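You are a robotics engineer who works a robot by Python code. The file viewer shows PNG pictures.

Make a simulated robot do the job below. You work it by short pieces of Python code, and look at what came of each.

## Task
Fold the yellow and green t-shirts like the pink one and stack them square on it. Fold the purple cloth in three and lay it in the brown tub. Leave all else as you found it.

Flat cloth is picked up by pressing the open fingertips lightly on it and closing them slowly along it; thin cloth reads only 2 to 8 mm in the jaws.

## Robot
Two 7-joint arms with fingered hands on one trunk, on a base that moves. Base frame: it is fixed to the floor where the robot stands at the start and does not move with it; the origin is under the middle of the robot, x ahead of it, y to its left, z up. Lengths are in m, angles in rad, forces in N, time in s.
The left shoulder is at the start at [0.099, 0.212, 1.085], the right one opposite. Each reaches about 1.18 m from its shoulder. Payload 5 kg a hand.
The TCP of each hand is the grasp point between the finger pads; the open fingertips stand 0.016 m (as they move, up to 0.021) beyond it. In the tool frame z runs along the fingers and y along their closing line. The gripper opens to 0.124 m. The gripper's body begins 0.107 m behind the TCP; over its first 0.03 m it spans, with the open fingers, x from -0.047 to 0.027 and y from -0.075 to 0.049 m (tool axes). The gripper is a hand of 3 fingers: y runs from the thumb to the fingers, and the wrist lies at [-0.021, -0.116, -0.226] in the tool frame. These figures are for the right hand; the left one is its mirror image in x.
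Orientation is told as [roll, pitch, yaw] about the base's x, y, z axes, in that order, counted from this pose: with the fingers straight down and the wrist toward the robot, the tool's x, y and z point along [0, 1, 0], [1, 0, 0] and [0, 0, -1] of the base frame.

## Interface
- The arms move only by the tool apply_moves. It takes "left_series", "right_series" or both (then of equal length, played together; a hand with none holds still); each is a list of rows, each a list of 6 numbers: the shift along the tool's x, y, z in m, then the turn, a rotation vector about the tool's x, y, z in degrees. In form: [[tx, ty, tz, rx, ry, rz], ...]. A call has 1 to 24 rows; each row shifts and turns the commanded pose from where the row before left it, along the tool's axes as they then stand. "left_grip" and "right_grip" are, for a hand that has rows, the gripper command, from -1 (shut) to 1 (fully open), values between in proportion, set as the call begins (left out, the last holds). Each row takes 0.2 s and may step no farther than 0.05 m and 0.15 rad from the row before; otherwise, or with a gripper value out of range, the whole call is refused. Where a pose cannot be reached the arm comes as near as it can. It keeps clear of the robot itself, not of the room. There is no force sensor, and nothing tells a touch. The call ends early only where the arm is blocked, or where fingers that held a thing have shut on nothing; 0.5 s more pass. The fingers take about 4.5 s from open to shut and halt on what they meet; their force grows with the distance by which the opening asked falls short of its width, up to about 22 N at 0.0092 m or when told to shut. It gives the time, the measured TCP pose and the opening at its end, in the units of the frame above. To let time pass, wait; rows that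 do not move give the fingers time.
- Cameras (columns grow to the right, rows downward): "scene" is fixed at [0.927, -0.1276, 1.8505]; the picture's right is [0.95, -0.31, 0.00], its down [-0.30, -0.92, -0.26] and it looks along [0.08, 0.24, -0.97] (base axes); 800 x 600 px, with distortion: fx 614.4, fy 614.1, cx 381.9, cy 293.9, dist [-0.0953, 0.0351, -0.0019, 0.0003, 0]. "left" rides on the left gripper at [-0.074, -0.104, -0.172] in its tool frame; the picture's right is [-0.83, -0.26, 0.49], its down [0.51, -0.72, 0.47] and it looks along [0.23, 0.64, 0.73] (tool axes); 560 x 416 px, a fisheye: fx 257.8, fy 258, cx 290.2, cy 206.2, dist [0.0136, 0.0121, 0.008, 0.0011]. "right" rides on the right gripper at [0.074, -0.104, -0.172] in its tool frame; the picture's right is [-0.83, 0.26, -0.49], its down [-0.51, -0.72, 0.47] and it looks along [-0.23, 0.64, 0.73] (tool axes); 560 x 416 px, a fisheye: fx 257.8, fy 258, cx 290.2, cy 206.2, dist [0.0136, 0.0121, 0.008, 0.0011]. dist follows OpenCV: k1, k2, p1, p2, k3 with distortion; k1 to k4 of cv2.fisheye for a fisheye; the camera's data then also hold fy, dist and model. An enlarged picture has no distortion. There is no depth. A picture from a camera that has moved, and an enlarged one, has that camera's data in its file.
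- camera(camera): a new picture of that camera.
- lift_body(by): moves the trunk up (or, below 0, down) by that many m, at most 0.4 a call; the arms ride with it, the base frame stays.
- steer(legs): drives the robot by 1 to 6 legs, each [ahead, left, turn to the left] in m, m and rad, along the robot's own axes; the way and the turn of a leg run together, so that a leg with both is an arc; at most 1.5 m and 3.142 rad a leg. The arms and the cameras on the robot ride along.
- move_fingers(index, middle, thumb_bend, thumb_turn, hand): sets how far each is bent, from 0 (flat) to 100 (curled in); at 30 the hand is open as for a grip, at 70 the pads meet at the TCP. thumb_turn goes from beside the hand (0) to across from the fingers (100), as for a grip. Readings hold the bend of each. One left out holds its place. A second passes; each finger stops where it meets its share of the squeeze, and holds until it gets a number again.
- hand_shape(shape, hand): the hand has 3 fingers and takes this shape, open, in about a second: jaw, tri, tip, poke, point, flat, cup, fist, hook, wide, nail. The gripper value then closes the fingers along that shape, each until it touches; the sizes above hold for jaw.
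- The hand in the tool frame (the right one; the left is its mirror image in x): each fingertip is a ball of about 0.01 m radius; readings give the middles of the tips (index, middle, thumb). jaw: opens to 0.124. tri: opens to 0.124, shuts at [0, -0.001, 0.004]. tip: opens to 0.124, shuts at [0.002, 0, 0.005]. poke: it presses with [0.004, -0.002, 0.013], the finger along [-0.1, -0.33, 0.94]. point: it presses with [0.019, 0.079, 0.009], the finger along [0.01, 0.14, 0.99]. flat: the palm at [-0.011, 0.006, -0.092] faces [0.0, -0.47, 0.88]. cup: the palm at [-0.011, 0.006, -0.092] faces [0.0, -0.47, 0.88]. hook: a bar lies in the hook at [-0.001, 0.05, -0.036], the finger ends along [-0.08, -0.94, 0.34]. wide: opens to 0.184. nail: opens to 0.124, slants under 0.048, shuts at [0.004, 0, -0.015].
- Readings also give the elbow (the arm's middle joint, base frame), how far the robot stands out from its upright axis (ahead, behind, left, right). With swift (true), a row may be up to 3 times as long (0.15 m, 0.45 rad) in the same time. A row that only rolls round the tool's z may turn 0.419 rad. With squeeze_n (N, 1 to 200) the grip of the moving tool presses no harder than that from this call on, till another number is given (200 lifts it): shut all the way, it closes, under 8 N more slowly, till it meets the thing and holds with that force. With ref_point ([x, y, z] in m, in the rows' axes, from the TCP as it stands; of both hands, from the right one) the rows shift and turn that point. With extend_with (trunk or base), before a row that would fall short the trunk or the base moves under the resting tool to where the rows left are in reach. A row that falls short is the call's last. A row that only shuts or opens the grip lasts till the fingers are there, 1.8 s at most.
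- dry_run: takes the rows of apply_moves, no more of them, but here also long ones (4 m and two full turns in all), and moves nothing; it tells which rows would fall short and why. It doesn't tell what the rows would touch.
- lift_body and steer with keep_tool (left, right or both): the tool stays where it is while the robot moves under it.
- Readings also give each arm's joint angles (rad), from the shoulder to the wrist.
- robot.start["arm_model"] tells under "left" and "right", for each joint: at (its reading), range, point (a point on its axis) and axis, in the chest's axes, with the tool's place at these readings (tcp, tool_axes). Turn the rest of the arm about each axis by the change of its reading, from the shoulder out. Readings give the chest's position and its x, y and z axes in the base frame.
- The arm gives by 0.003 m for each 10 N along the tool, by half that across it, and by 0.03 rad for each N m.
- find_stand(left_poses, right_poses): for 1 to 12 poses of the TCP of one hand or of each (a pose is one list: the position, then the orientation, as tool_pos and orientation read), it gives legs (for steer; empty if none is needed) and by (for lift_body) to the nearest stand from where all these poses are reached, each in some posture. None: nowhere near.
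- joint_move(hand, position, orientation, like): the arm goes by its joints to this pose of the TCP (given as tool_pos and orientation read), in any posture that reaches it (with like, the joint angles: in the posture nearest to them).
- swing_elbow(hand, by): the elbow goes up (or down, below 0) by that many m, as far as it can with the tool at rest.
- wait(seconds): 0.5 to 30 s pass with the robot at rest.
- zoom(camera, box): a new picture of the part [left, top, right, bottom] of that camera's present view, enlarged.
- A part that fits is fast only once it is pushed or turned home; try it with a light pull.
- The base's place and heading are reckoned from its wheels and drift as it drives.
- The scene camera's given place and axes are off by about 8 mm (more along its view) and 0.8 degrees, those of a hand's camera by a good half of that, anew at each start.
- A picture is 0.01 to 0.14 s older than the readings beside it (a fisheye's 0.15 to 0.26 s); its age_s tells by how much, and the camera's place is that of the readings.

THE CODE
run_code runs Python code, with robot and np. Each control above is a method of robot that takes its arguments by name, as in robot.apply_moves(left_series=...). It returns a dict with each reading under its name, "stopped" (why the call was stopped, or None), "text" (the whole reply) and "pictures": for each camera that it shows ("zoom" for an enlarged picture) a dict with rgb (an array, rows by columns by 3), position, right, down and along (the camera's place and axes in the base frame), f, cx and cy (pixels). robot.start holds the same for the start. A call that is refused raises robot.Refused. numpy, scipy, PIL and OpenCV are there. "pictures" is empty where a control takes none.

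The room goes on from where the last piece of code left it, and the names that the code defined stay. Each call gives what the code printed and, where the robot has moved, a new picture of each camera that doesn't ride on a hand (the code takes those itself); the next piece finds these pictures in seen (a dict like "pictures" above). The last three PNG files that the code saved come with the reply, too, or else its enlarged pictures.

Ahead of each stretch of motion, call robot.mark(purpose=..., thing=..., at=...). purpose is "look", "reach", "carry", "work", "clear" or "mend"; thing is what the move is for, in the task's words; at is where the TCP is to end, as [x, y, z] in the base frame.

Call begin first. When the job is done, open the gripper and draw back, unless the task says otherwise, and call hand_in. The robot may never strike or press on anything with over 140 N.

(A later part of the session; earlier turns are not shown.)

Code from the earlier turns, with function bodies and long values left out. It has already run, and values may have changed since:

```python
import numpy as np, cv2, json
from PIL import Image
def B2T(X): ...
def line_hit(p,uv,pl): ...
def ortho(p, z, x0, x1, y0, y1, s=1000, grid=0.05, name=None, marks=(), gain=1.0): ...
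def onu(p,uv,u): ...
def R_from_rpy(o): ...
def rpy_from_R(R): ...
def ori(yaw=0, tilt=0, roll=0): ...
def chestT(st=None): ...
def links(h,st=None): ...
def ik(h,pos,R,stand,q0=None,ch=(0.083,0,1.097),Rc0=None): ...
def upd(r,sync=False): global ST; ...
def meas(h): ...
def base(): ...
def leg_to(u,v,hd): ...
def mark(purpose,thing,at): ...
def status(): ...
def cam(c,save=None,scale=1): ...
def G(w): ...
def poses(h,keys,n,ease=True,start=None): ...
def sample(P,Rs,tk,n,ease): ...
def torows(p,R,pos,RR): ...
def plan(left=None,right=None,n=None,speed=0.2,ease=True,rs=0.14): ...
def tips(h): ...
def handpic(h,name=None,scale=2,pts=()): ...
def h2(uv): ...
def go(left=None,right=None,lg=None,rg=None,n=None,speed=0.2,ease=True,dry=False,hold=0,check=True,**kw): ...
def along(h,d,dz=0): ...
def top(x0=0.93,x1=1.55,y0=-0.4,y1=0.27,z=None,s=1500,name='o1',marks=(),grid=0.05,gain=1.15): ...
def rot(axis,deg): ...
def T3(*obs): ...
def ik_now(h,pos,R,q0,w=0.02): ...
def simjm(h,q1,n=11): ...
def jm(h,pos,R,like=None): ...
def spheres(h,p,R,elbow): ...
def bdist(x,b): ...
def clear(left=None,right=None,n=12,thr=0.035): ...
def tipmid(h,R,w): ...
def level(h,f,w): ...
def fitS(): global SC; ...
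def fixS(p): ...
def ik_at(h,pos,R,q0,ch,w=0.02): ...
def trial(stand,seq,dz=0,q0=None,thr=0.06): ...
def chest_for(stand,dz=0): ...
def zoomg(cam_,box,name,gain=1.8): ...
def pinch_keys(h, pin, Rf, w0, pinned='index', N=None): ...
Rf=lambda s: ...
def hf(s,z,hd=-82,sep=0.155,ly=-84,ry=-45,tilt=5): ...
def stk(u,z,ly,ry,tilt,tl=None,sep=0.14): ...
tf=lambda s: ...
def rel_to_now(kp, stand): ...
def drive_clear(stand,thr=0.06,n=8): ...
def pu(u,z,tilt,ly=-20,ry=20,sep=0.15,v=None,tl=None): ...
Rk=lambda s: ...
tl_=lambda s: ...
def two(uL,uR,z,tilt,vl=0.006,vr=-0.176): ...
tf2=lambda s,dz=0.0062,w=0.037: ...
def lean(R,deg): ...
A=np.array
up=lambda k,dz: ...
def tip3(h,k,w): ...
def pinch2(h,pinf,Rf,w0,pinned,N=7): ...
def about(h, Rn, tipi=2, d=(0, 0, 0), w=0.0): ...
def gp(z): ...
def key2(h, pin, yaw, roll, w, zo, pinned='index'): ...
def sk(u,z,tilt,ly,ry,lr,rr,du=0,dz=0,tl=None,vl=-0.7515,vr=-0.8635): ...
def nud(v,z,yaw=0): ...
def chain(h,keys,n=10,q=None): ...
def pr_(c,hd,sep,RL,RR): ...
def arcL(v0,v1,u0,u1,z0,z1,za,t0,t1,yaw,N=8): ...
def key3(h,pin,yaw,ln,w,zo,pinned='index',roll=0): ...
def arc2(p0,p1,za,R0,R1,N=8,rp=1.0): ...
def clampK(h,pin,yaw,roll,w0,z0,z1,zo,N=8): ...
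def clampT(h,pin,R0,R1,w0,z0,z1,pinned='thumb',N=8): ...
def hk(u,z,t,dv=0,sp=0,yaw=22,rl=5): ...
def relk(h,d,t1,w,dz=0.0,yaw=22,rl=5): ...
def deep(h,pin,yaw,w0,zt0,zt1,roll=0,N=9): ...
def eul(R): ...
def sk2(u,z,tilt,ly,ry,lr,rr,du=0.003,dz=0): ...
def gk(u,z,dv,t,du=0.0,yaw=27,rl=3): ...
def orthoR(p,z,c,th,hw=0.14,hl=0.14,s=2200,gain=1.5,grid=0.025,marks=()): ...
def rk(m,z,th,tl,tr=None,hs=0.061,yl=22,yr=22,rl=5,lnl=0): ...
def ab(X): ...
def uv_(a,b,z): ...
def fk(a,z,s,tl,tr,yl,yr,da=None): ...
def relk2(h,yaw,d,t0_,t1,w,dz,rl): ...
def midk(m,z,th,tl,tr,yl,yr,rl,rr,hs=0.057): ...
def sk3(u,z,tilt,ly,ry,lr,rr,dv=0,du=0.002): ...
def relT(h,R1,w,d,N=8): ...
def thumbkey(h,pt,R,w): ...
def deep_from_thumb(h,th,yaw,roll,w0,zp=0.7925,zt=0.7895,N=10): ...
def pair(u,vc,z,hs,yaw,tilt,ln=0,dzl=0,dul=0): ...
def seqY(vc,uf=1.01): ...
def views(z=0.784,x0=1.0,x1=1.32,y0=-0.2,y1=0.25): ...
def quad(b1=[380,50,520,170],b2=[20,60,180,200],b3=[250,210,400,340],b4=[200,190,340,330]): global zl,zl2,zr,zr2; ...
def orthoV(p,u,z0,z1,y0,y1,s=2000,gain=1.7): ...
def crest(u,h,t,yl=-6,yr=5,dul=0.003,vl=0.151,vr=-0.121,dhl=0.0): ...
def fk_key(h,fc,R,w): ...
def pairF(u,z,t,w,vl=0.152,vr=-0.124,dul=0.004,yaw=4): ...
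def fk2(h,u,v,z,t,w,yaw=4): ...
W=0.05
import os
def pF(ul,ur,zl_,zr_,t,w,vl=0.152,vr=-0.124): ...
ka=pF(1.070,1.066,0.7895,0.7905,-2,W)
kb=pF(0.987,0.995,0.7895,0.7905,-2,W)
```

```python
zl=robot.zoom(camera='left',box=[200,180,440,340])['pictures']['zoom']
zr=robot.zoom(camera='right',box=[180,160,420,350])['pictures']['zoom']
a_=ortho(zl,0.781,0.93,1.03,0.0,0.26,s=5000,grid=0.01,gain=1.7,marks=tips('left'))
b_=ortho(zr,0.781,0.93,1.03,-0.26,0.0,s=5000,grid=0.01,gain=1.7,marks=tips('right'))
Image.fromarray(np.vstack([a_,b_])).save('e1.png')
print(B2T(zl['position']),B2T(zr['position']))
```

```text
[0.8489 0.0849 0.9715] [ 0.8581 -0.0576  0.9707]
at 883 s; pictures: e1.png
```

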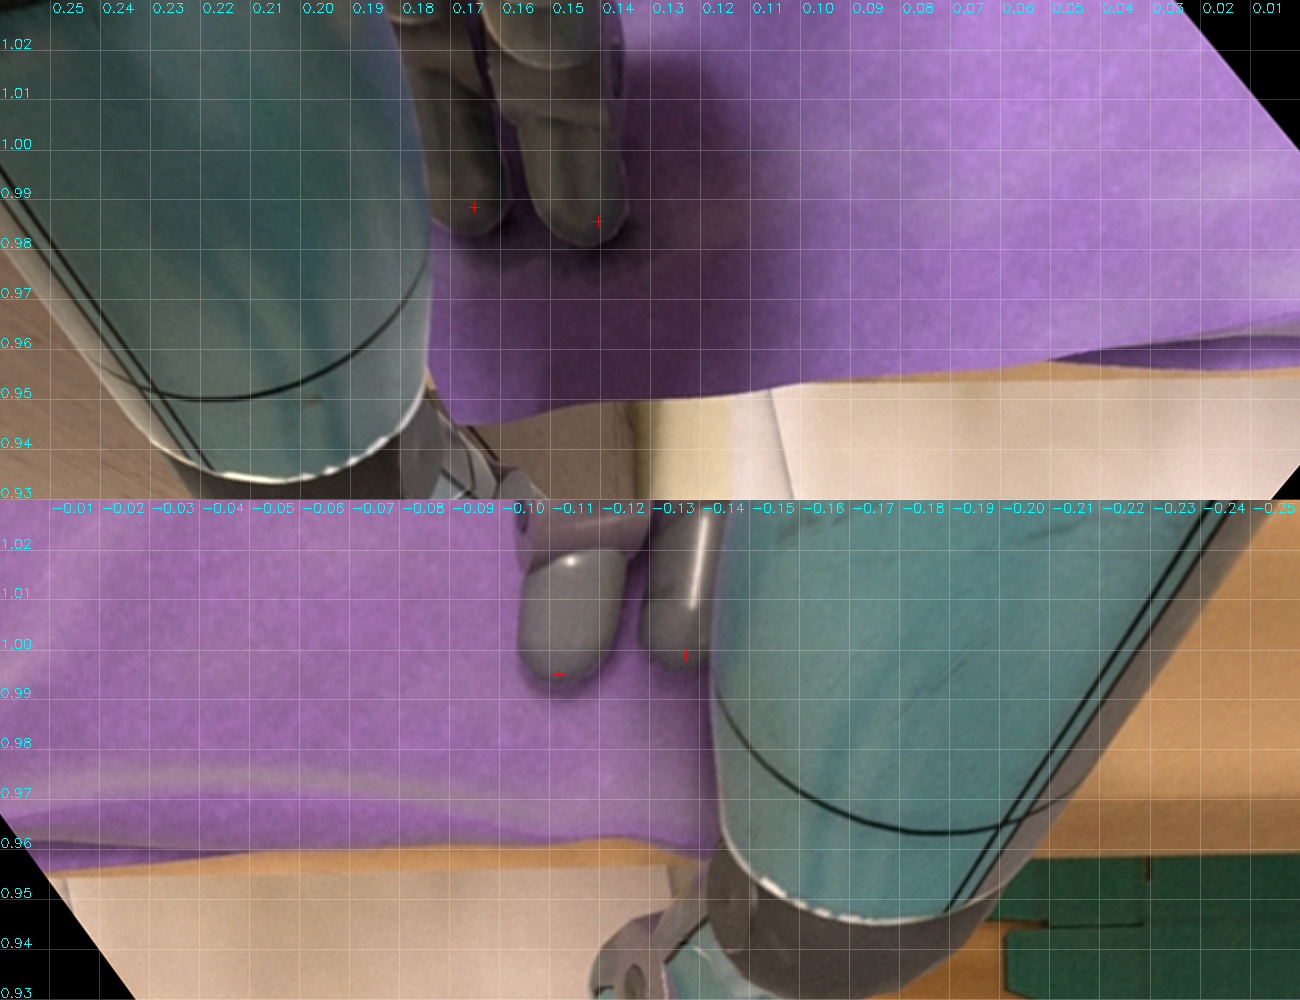

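```python
seq=[pF(0.987,0.995,0.798,0.799,2,W),pF(0.994,0.996,0.800,0.800,22,W,vl=0.150),pF(0.999,0.997,0.797,0.798,39,W,vl=0.149),pF(0.999,0.997,0.7895,0.7905,42,W,vl=0.149)]
KL=[s[0] for s in seq];KR=[s[1] for s in seq]
clear(KL,KR,n=16)
for s in seq: print(tip3('left',s[0],W)[2],tip3('right',s[1],W)[2])
go(KL,KR,speed=0.08,dry=True)
```

```text
left end q [ 1.34  0.77 -2.1   2.01 -0.73 -1.45  2.1 ] elbow [0.73 0.55 1.11]
right end q [ 0.79  0.91 -1.42  2.03 -0.9  -1.13  1.86] elbow [ 0.58 -0.54  1.03]
clear N 16 {}
[0.9169 0.1534 0.7969] [ 0.9249 -0.1254  0.7979]
[0.9285 0.1511 0.775 ] [ 0.9305 -0.1251  0.775 ]
[0.9437 0.1494 0.754 ] [ 0.9417 -0.1244  0.755 ]
[0.946  0.1492 0.7436] [ 0.944  -0.1242  0.7446]
N 7 ['every row is in reach']
at 883 s; pictures: scene
```

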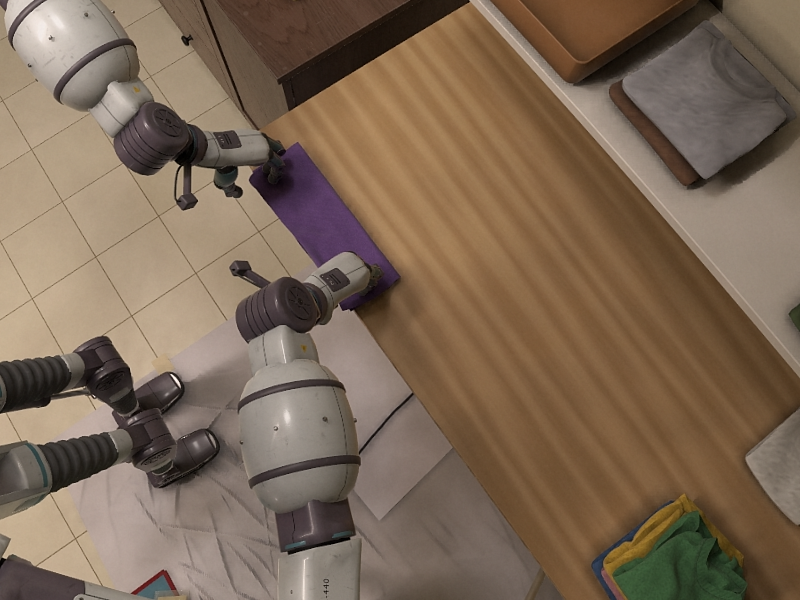

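```python
mark('reach','purple cloth',(KL[-1][0]+KR[-1][0])/2)
go(KL,KR,n=12,speed=0.08)
status(); print(tips('left').round(4),tips('right').round(4))
pl=handpic('left');pr=handpic('right')
quad([440,60,560,180],[0,60,140,200],[230,190,380,340],[220,190,370,340])
```

```text
t 885.4 base [0.387 0.033 0.458] chest [0.4118 0.0294 1.3263]
left tcp [0.9708 0.1474 0.7702] err [ 0.0012 -0.0001  0.0005] rot err [-0.005 -0.002 -0.002] w 0.0484 elbow [0.73 0.55 1.11] q [ 1.33  0.77 -2.09  2.01 -0.74 -1.45  2.1 ] bend [54.0, 54.0, 54.0, 100.0]
right tcp [ 0.968  -0.1231  0.7699] err [ 0.0005 -0.0006 -0.0008] rot err [-0.001 -0.005  0.003] w 0.0508 elbow [ 0.58 -0.54  1.03] q [ 0.78  0.91 -1.41  2.02 -0.91 -1.12  1.86] bend [54.0, 54.0, 52.0, 100.0]
[[0.9991 0.1375 0.7895]
 [1.0012 0.1622 0.7906]
 [0.9461 0.1496 0.743 ]] [[ 0.9958 -0.1118  0.7888]
 [ 0.9986 -0.1361  0.7899]
 [ 0.9442 -0.1248  0.7434]]
at 885 s; pictures: scene, left.png, right.png, z5.png
```

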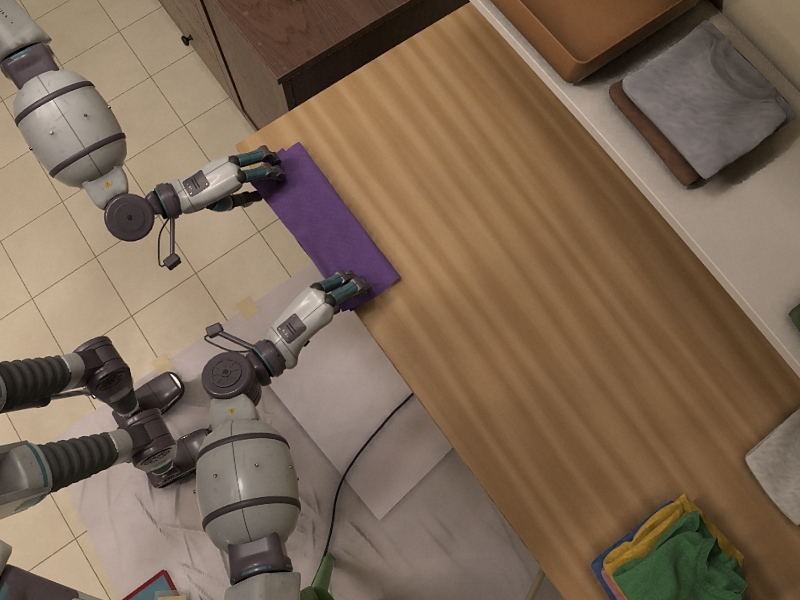

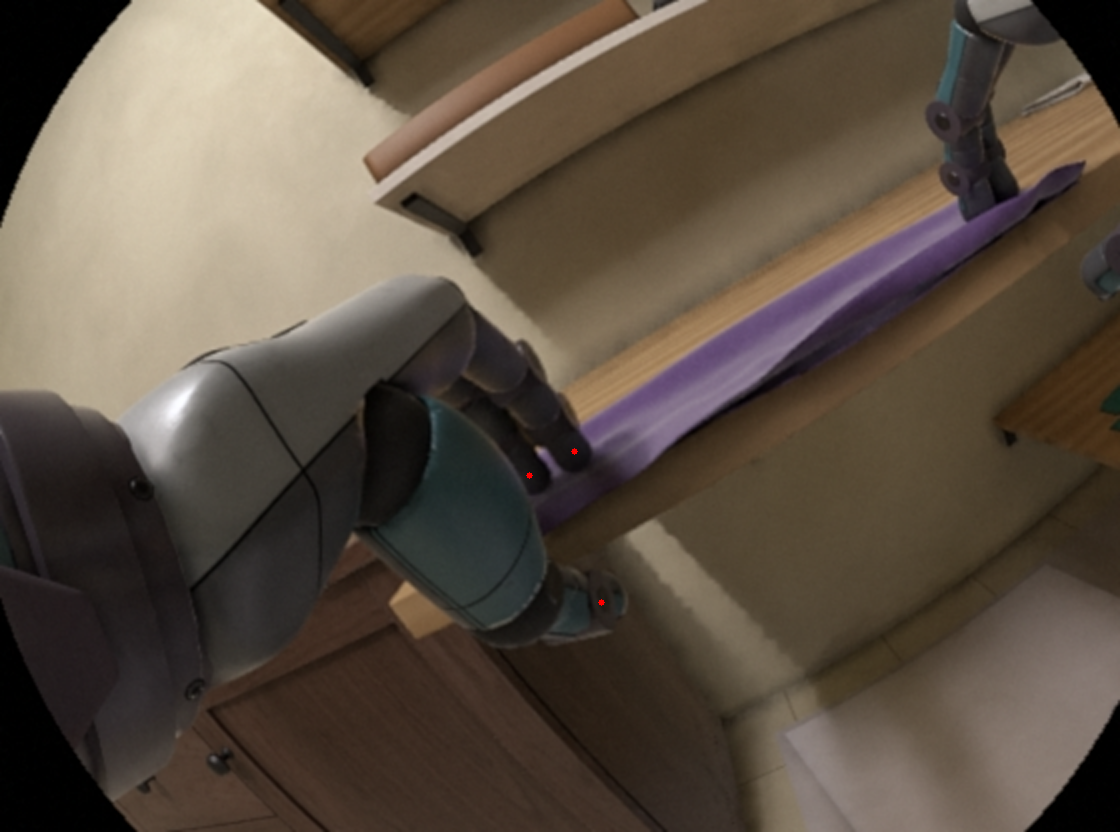

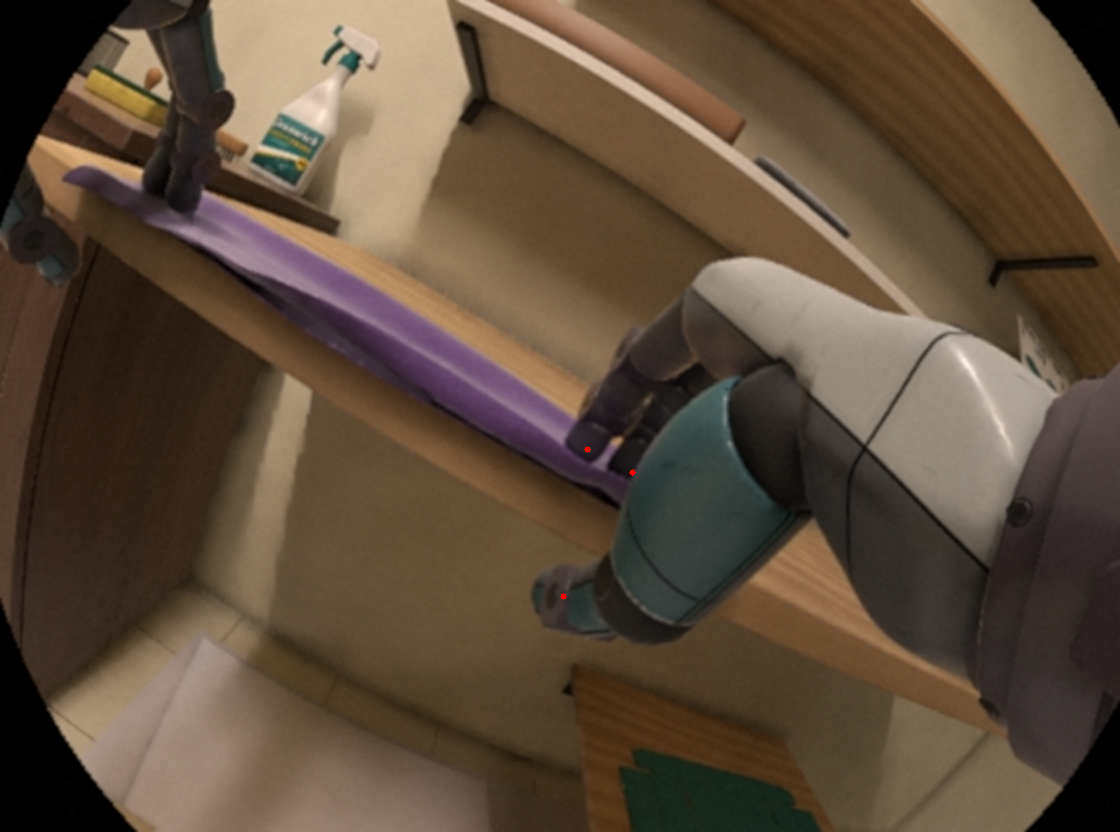

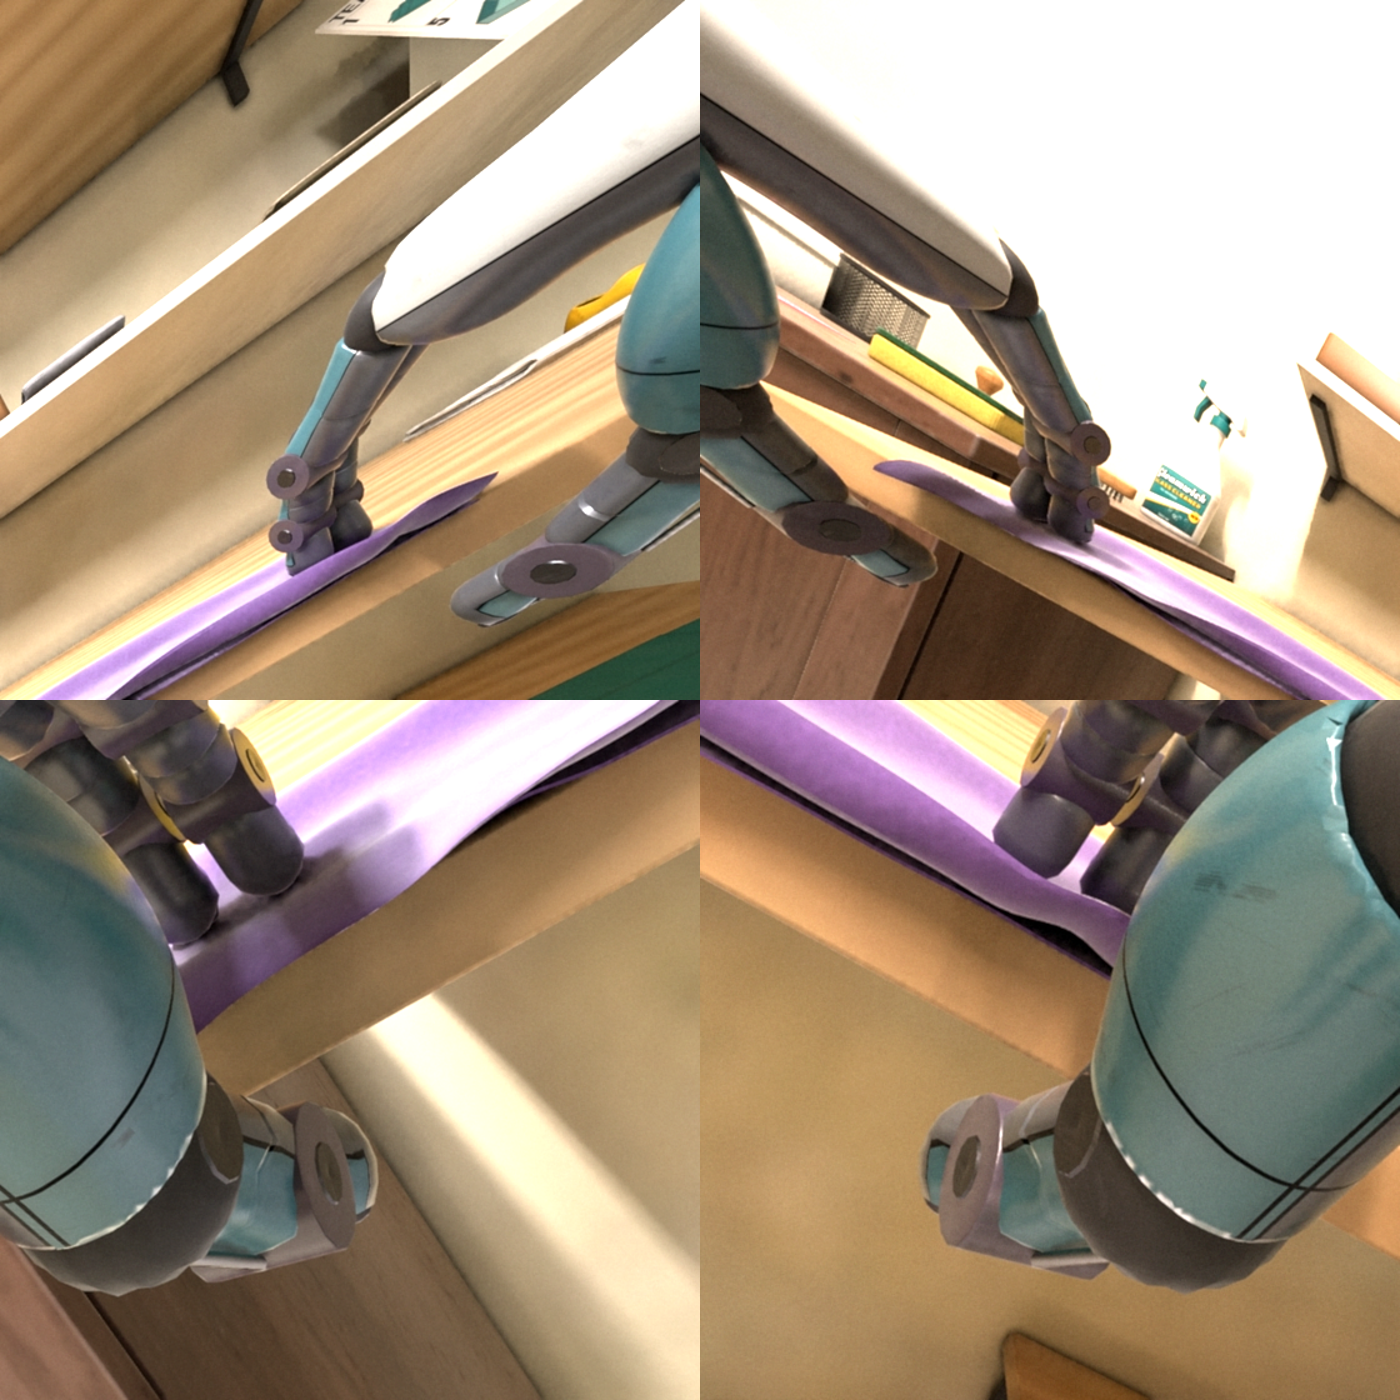

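```python
ka=pF(0.998,0.996,0.788,0.789,42,W,vl=0.149); kb=pF(0.970,0.971,0.788,0.789,42,W,vl=0.149)
mark('work','purple cloth',(kb[0][0]+kb[1][0])/2)
go([ka[0],kb[0]],[ka[1],kb[1]],n=6,speed=0.05)
status(); print(tips('left').round(4),tips('right').round(4))
pl=handpic('left');pr=handpic('right')
quad([460,40,560,170],[0,50,130,180],[230,190,380,340],[220,190,370,340])
ps=top(0.88,1.1,-0.2,0.25,z=0.783,s=3000,gain=1.8)
Image.open('right.png').save('right.png');Image.open('z5.png').save('z5.png')
```

```text
t 887.1 base [0.387 0.033 0.458] chest [0.4117 0.0295 1.3259]
left tcp [0.9418 0.1465 0.769 ] err [ 0.0012 -0.0011  0.0008] rot err [-0.006 -0.005 -0.002] w 0.0506 elbow [0.72 0.56 1.1 ] q [ 1.3   0.78 -2.11  2.05 -0.77 -1.49  2.09] bend [54.0, 53.0, 54.0, 100.0]
right tcp [ 0.9428 -0.1228  0.7695] err [ 0.0012 -0.0003  0.0003] rot err [-0.001 -0.007  0.003] w 0.0504 elbow [ 0.57 -0.54  1.03] q [ 0.74  0.93 -1.42  2.05 -0.94 -1.15  1.86] bend [54.0, 53.0, 52.0, 100.0]
[[0.9704 0.1365 0.7895]
 [0.9722 0.1612 0.7895]
 [0.9172 0.1486 0.7417]] [[ 0.9705 -0.1115  0.7884]
 [ 0.9733 -0.1358  0.7896]
 [ 0.919  -0.1245  0.7429]]
at 888 s; pictures: scene, o1.png, right.png, z5.png
```

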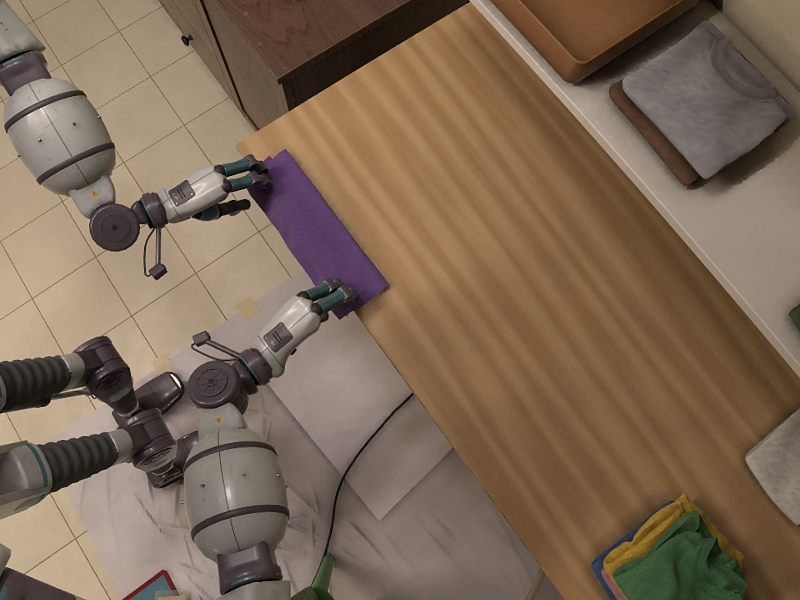

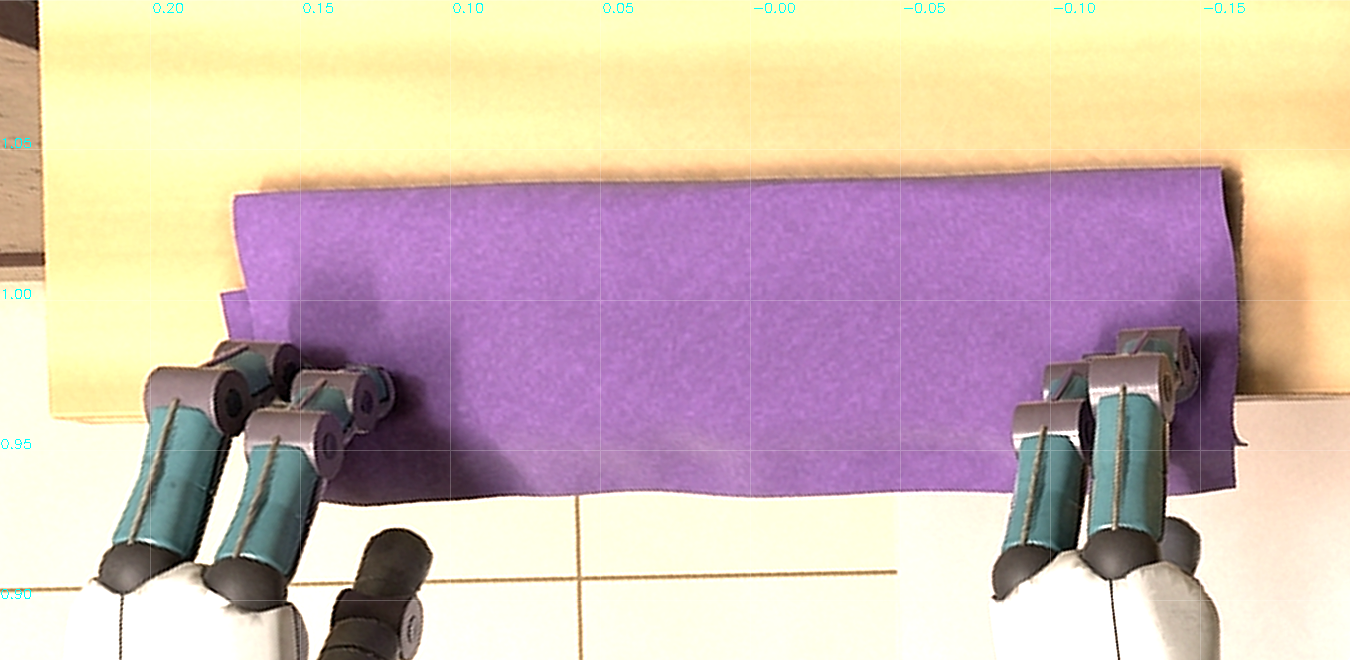

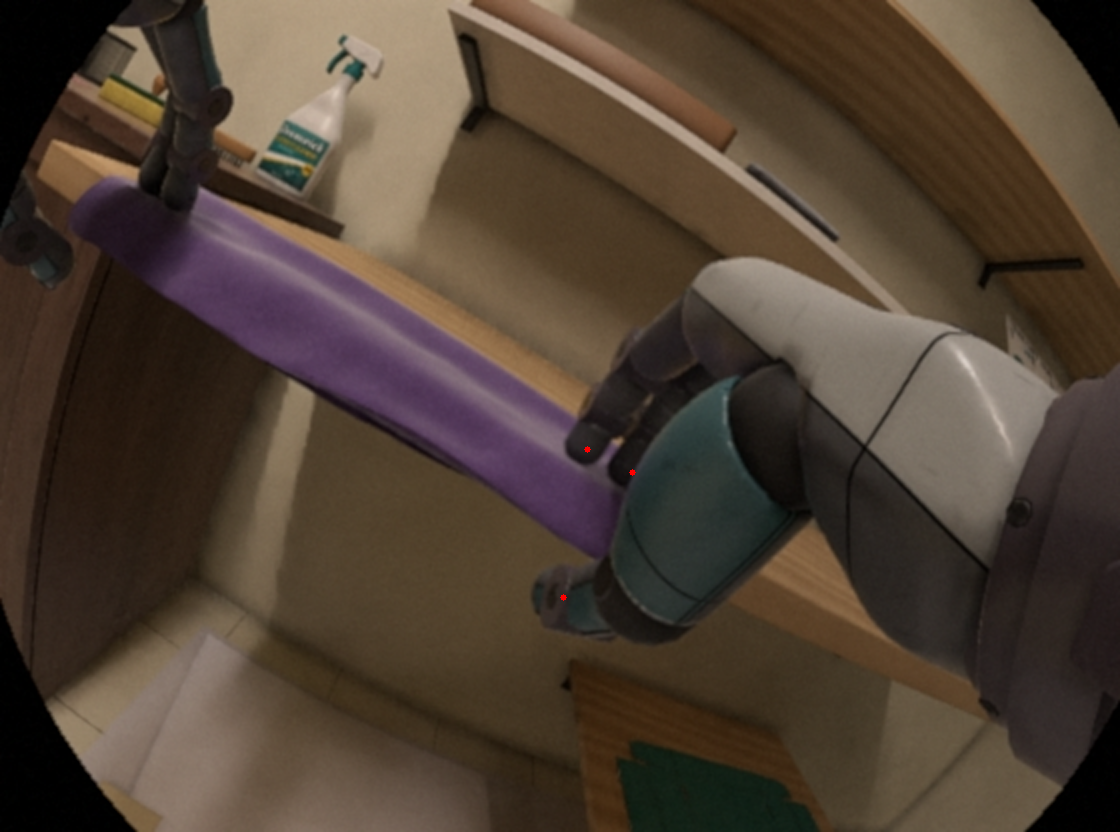

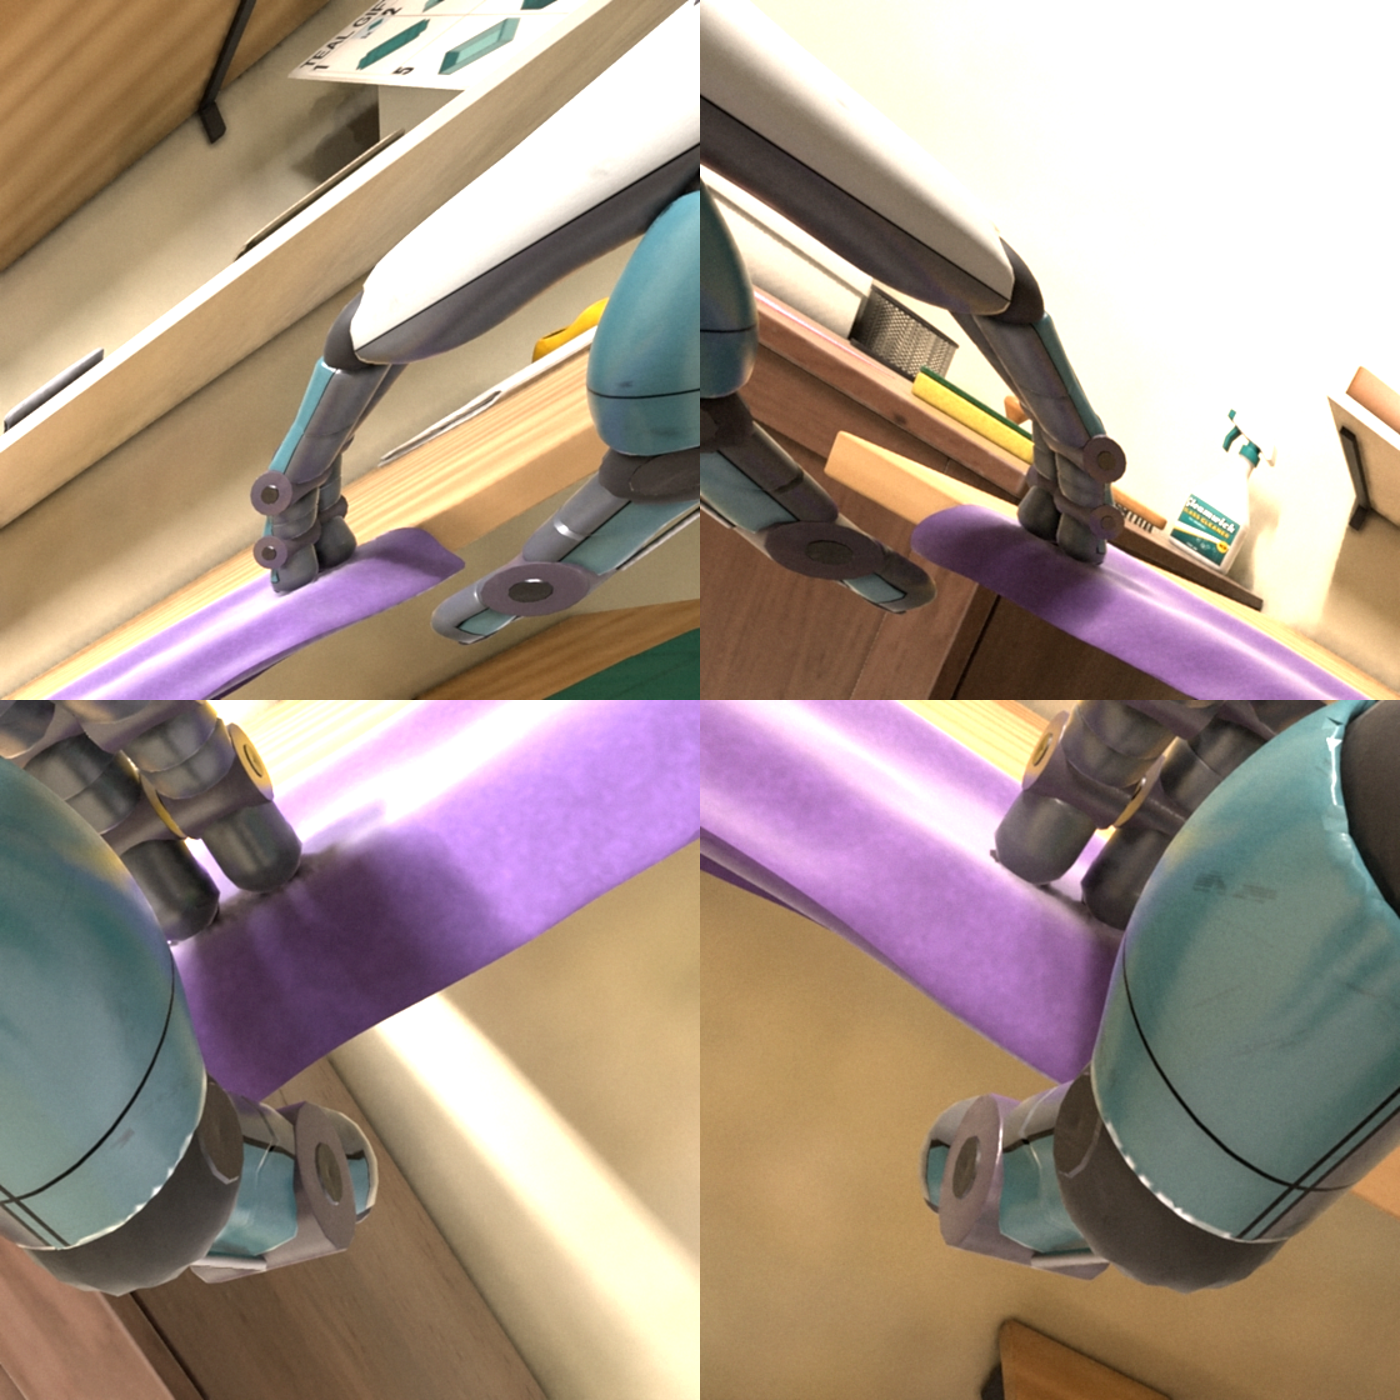

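```python
eL,eR=0.963,0.9655
def pE(din_l,din_r,t,w,dz=0): return pF(eL+din_l,eR+din_r,0.7885+dz,0.789+dz,t,w,vl=0.149)
sA1=pE(0.013,0.014,49,0.04); sA=pE(0.0145,0.0155,54,0.029); sB=pE(0.0135,0.014,36,0.013); sC=pE(0.006,0.006,36,0.004)
for s,w in((sA1,0.04),(sA,0.029),(sB,0.013),(sC,0.004)):
    print(w,tip3('left',s[0],w)[2]-A([eL,0,0]),tip3('right',s[1],w)[2]-A([eR,0,0]))
KL=[s[0] for s in(sA1,sA,sB,sC)];KR=[s[1] for s in(sA1,sA,sB,sC)]
clear(KL,KR,n=12); go(KL,KR,speed=0.08,dry=True)
print([j['range'] for j in robot.start['arm_model']['left']['joints']] if 'joints' in robot.start['arm_model']['left'] else robot.start['arm_model']['left'].keys())
# flap profile
a_=orthoV(pl,0.94,0.72,0.82,-0.2,0.25,s=3000); b_=orthoV(pr,0.94,0.72,0.82,-0.2,0.25,s=3000)
Image.fromarray(np.vstack([a_,b_])).save('e1.png')
print(B2T(pl['position']),B2T(pr['position']))
```

```text
0.04 [-0.0275  0.1483  0.744 ] [-0.0265 -0.1233  0.7445]
0.029 [-0.0155  0.1476  0.7496] [-0.0145 -0.1226  0.7501]
0.013 [-0.0142  0.1474  0.7701] [-0.0137 -0.1224  0.7706]
0.004 [-0.0144  0.1469  0.7754] [-0.0144 -0.1219  0.7759]
left end q [ 1.37  0.8  -2.08  2.1  -0.6  -1.42  2.02] elbow [0.73 0.56 1.13]
right end q [ 0.81  0.94 -1.4   2.11 -0.72 -1.13  1.74] elbow [ 0.58 -0.55  1.05]
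clear N 12 {}
N 5 ['every row is in reach']
dict_keys(['at', 'range', 'point', 'axis', 'slides', 'tcp', 'tool_axes'])
[0.7455 0.0879 0.8273] [ 0.7457 -0.063   0.8254]
at 888 s; pictures: scene, e1.png
```

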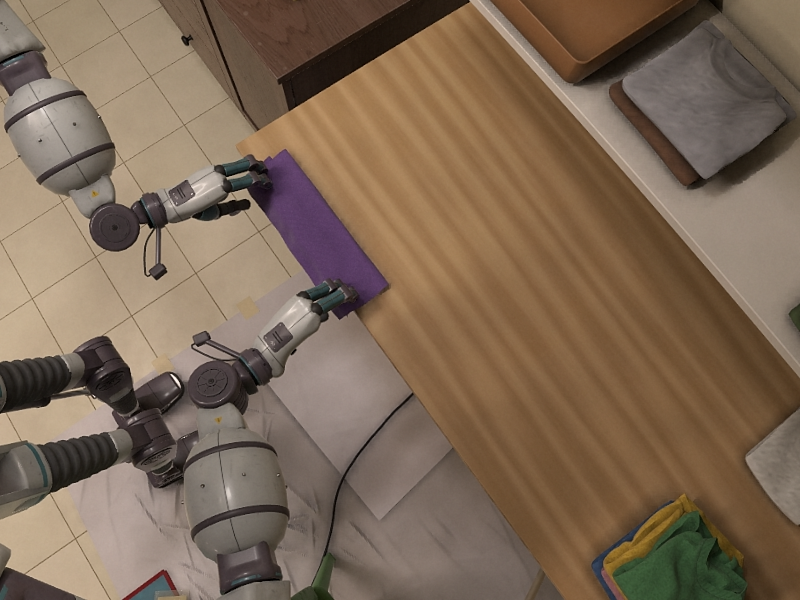

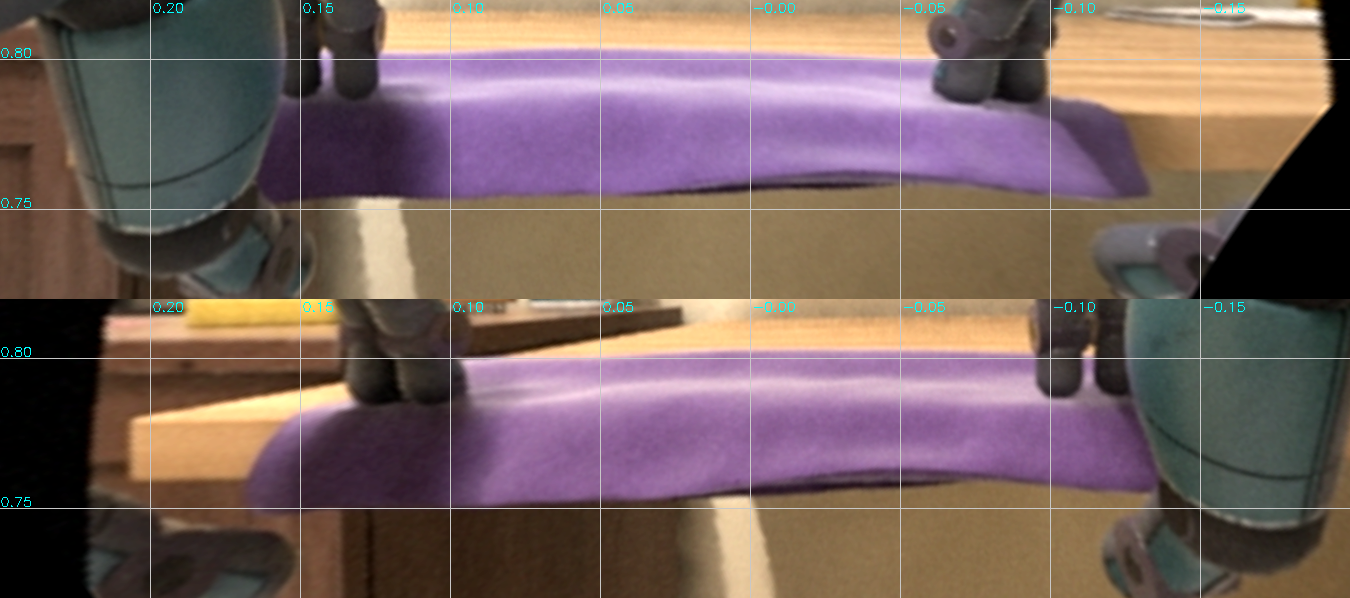

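```python
mark('reach','purple cloth',(sC[0][0]+sC[1][0])/2)
go([sA1[0],sA[0]],[sA1[1],sA[1]],lg=G(0.029),rg=G(0.029),n=4,speed=0.1,ease=False)
status(); print(tips('left').round(4),tips('right').round(4))
pl=handpic('left');pr=handpic('right')
quad([460,40,560,170],[0,50,130,180],[230,190,380,340],[220,190,370,340])
ps=top(0.88,1.1,-0.2,0.25,z=0.783,s=3000,gain=1.8)
Image.open('right.png').save('right.png');Image.open('z5.png').save('z5.png')
```

```text
t 889.1 base [0.387 0.033 0.458] chest [0.4104 0.0293 1.3261]
left tcp [0.9589 0.1459 0.7738] err [-0.0001 -0.0009  0.0023] rot err [-0.002 -0.005 -0.003] w 0.0301 elbow [0.72 0.54 1.08] q [ 1.26  0.72 -2.13  1.93 -0.97 -1.6   2.16] bend [65.0, 62.0, 82.0, 100.0]
right tcp [ 0.9614 -0.1218  0.7733] err [-0.001  -0.      0.0012] rot err [ 0.005 -0.008  0.001] w 0.0295 elbow [ 0.57 -0.53  1.01] q [ 0.72  0.87 -1.43  1.93 -1.22 -1.21  2.02] bend [64.0, 62.0, 63.0, 100.0]
[[0.9719 0.1368 0.7879]
 [0.9764 0.1603 0.7922]
 [0.9531 0.1448 0.7678]] [[ 0.9756 -0.1125  0.7888]
 [ 0.9793 -0.137   0.791 ]
 [ 0.9559 -0.1204  0.7655]]
at 891 s; pictures: scene, o1.png, right.png, z5.png
```

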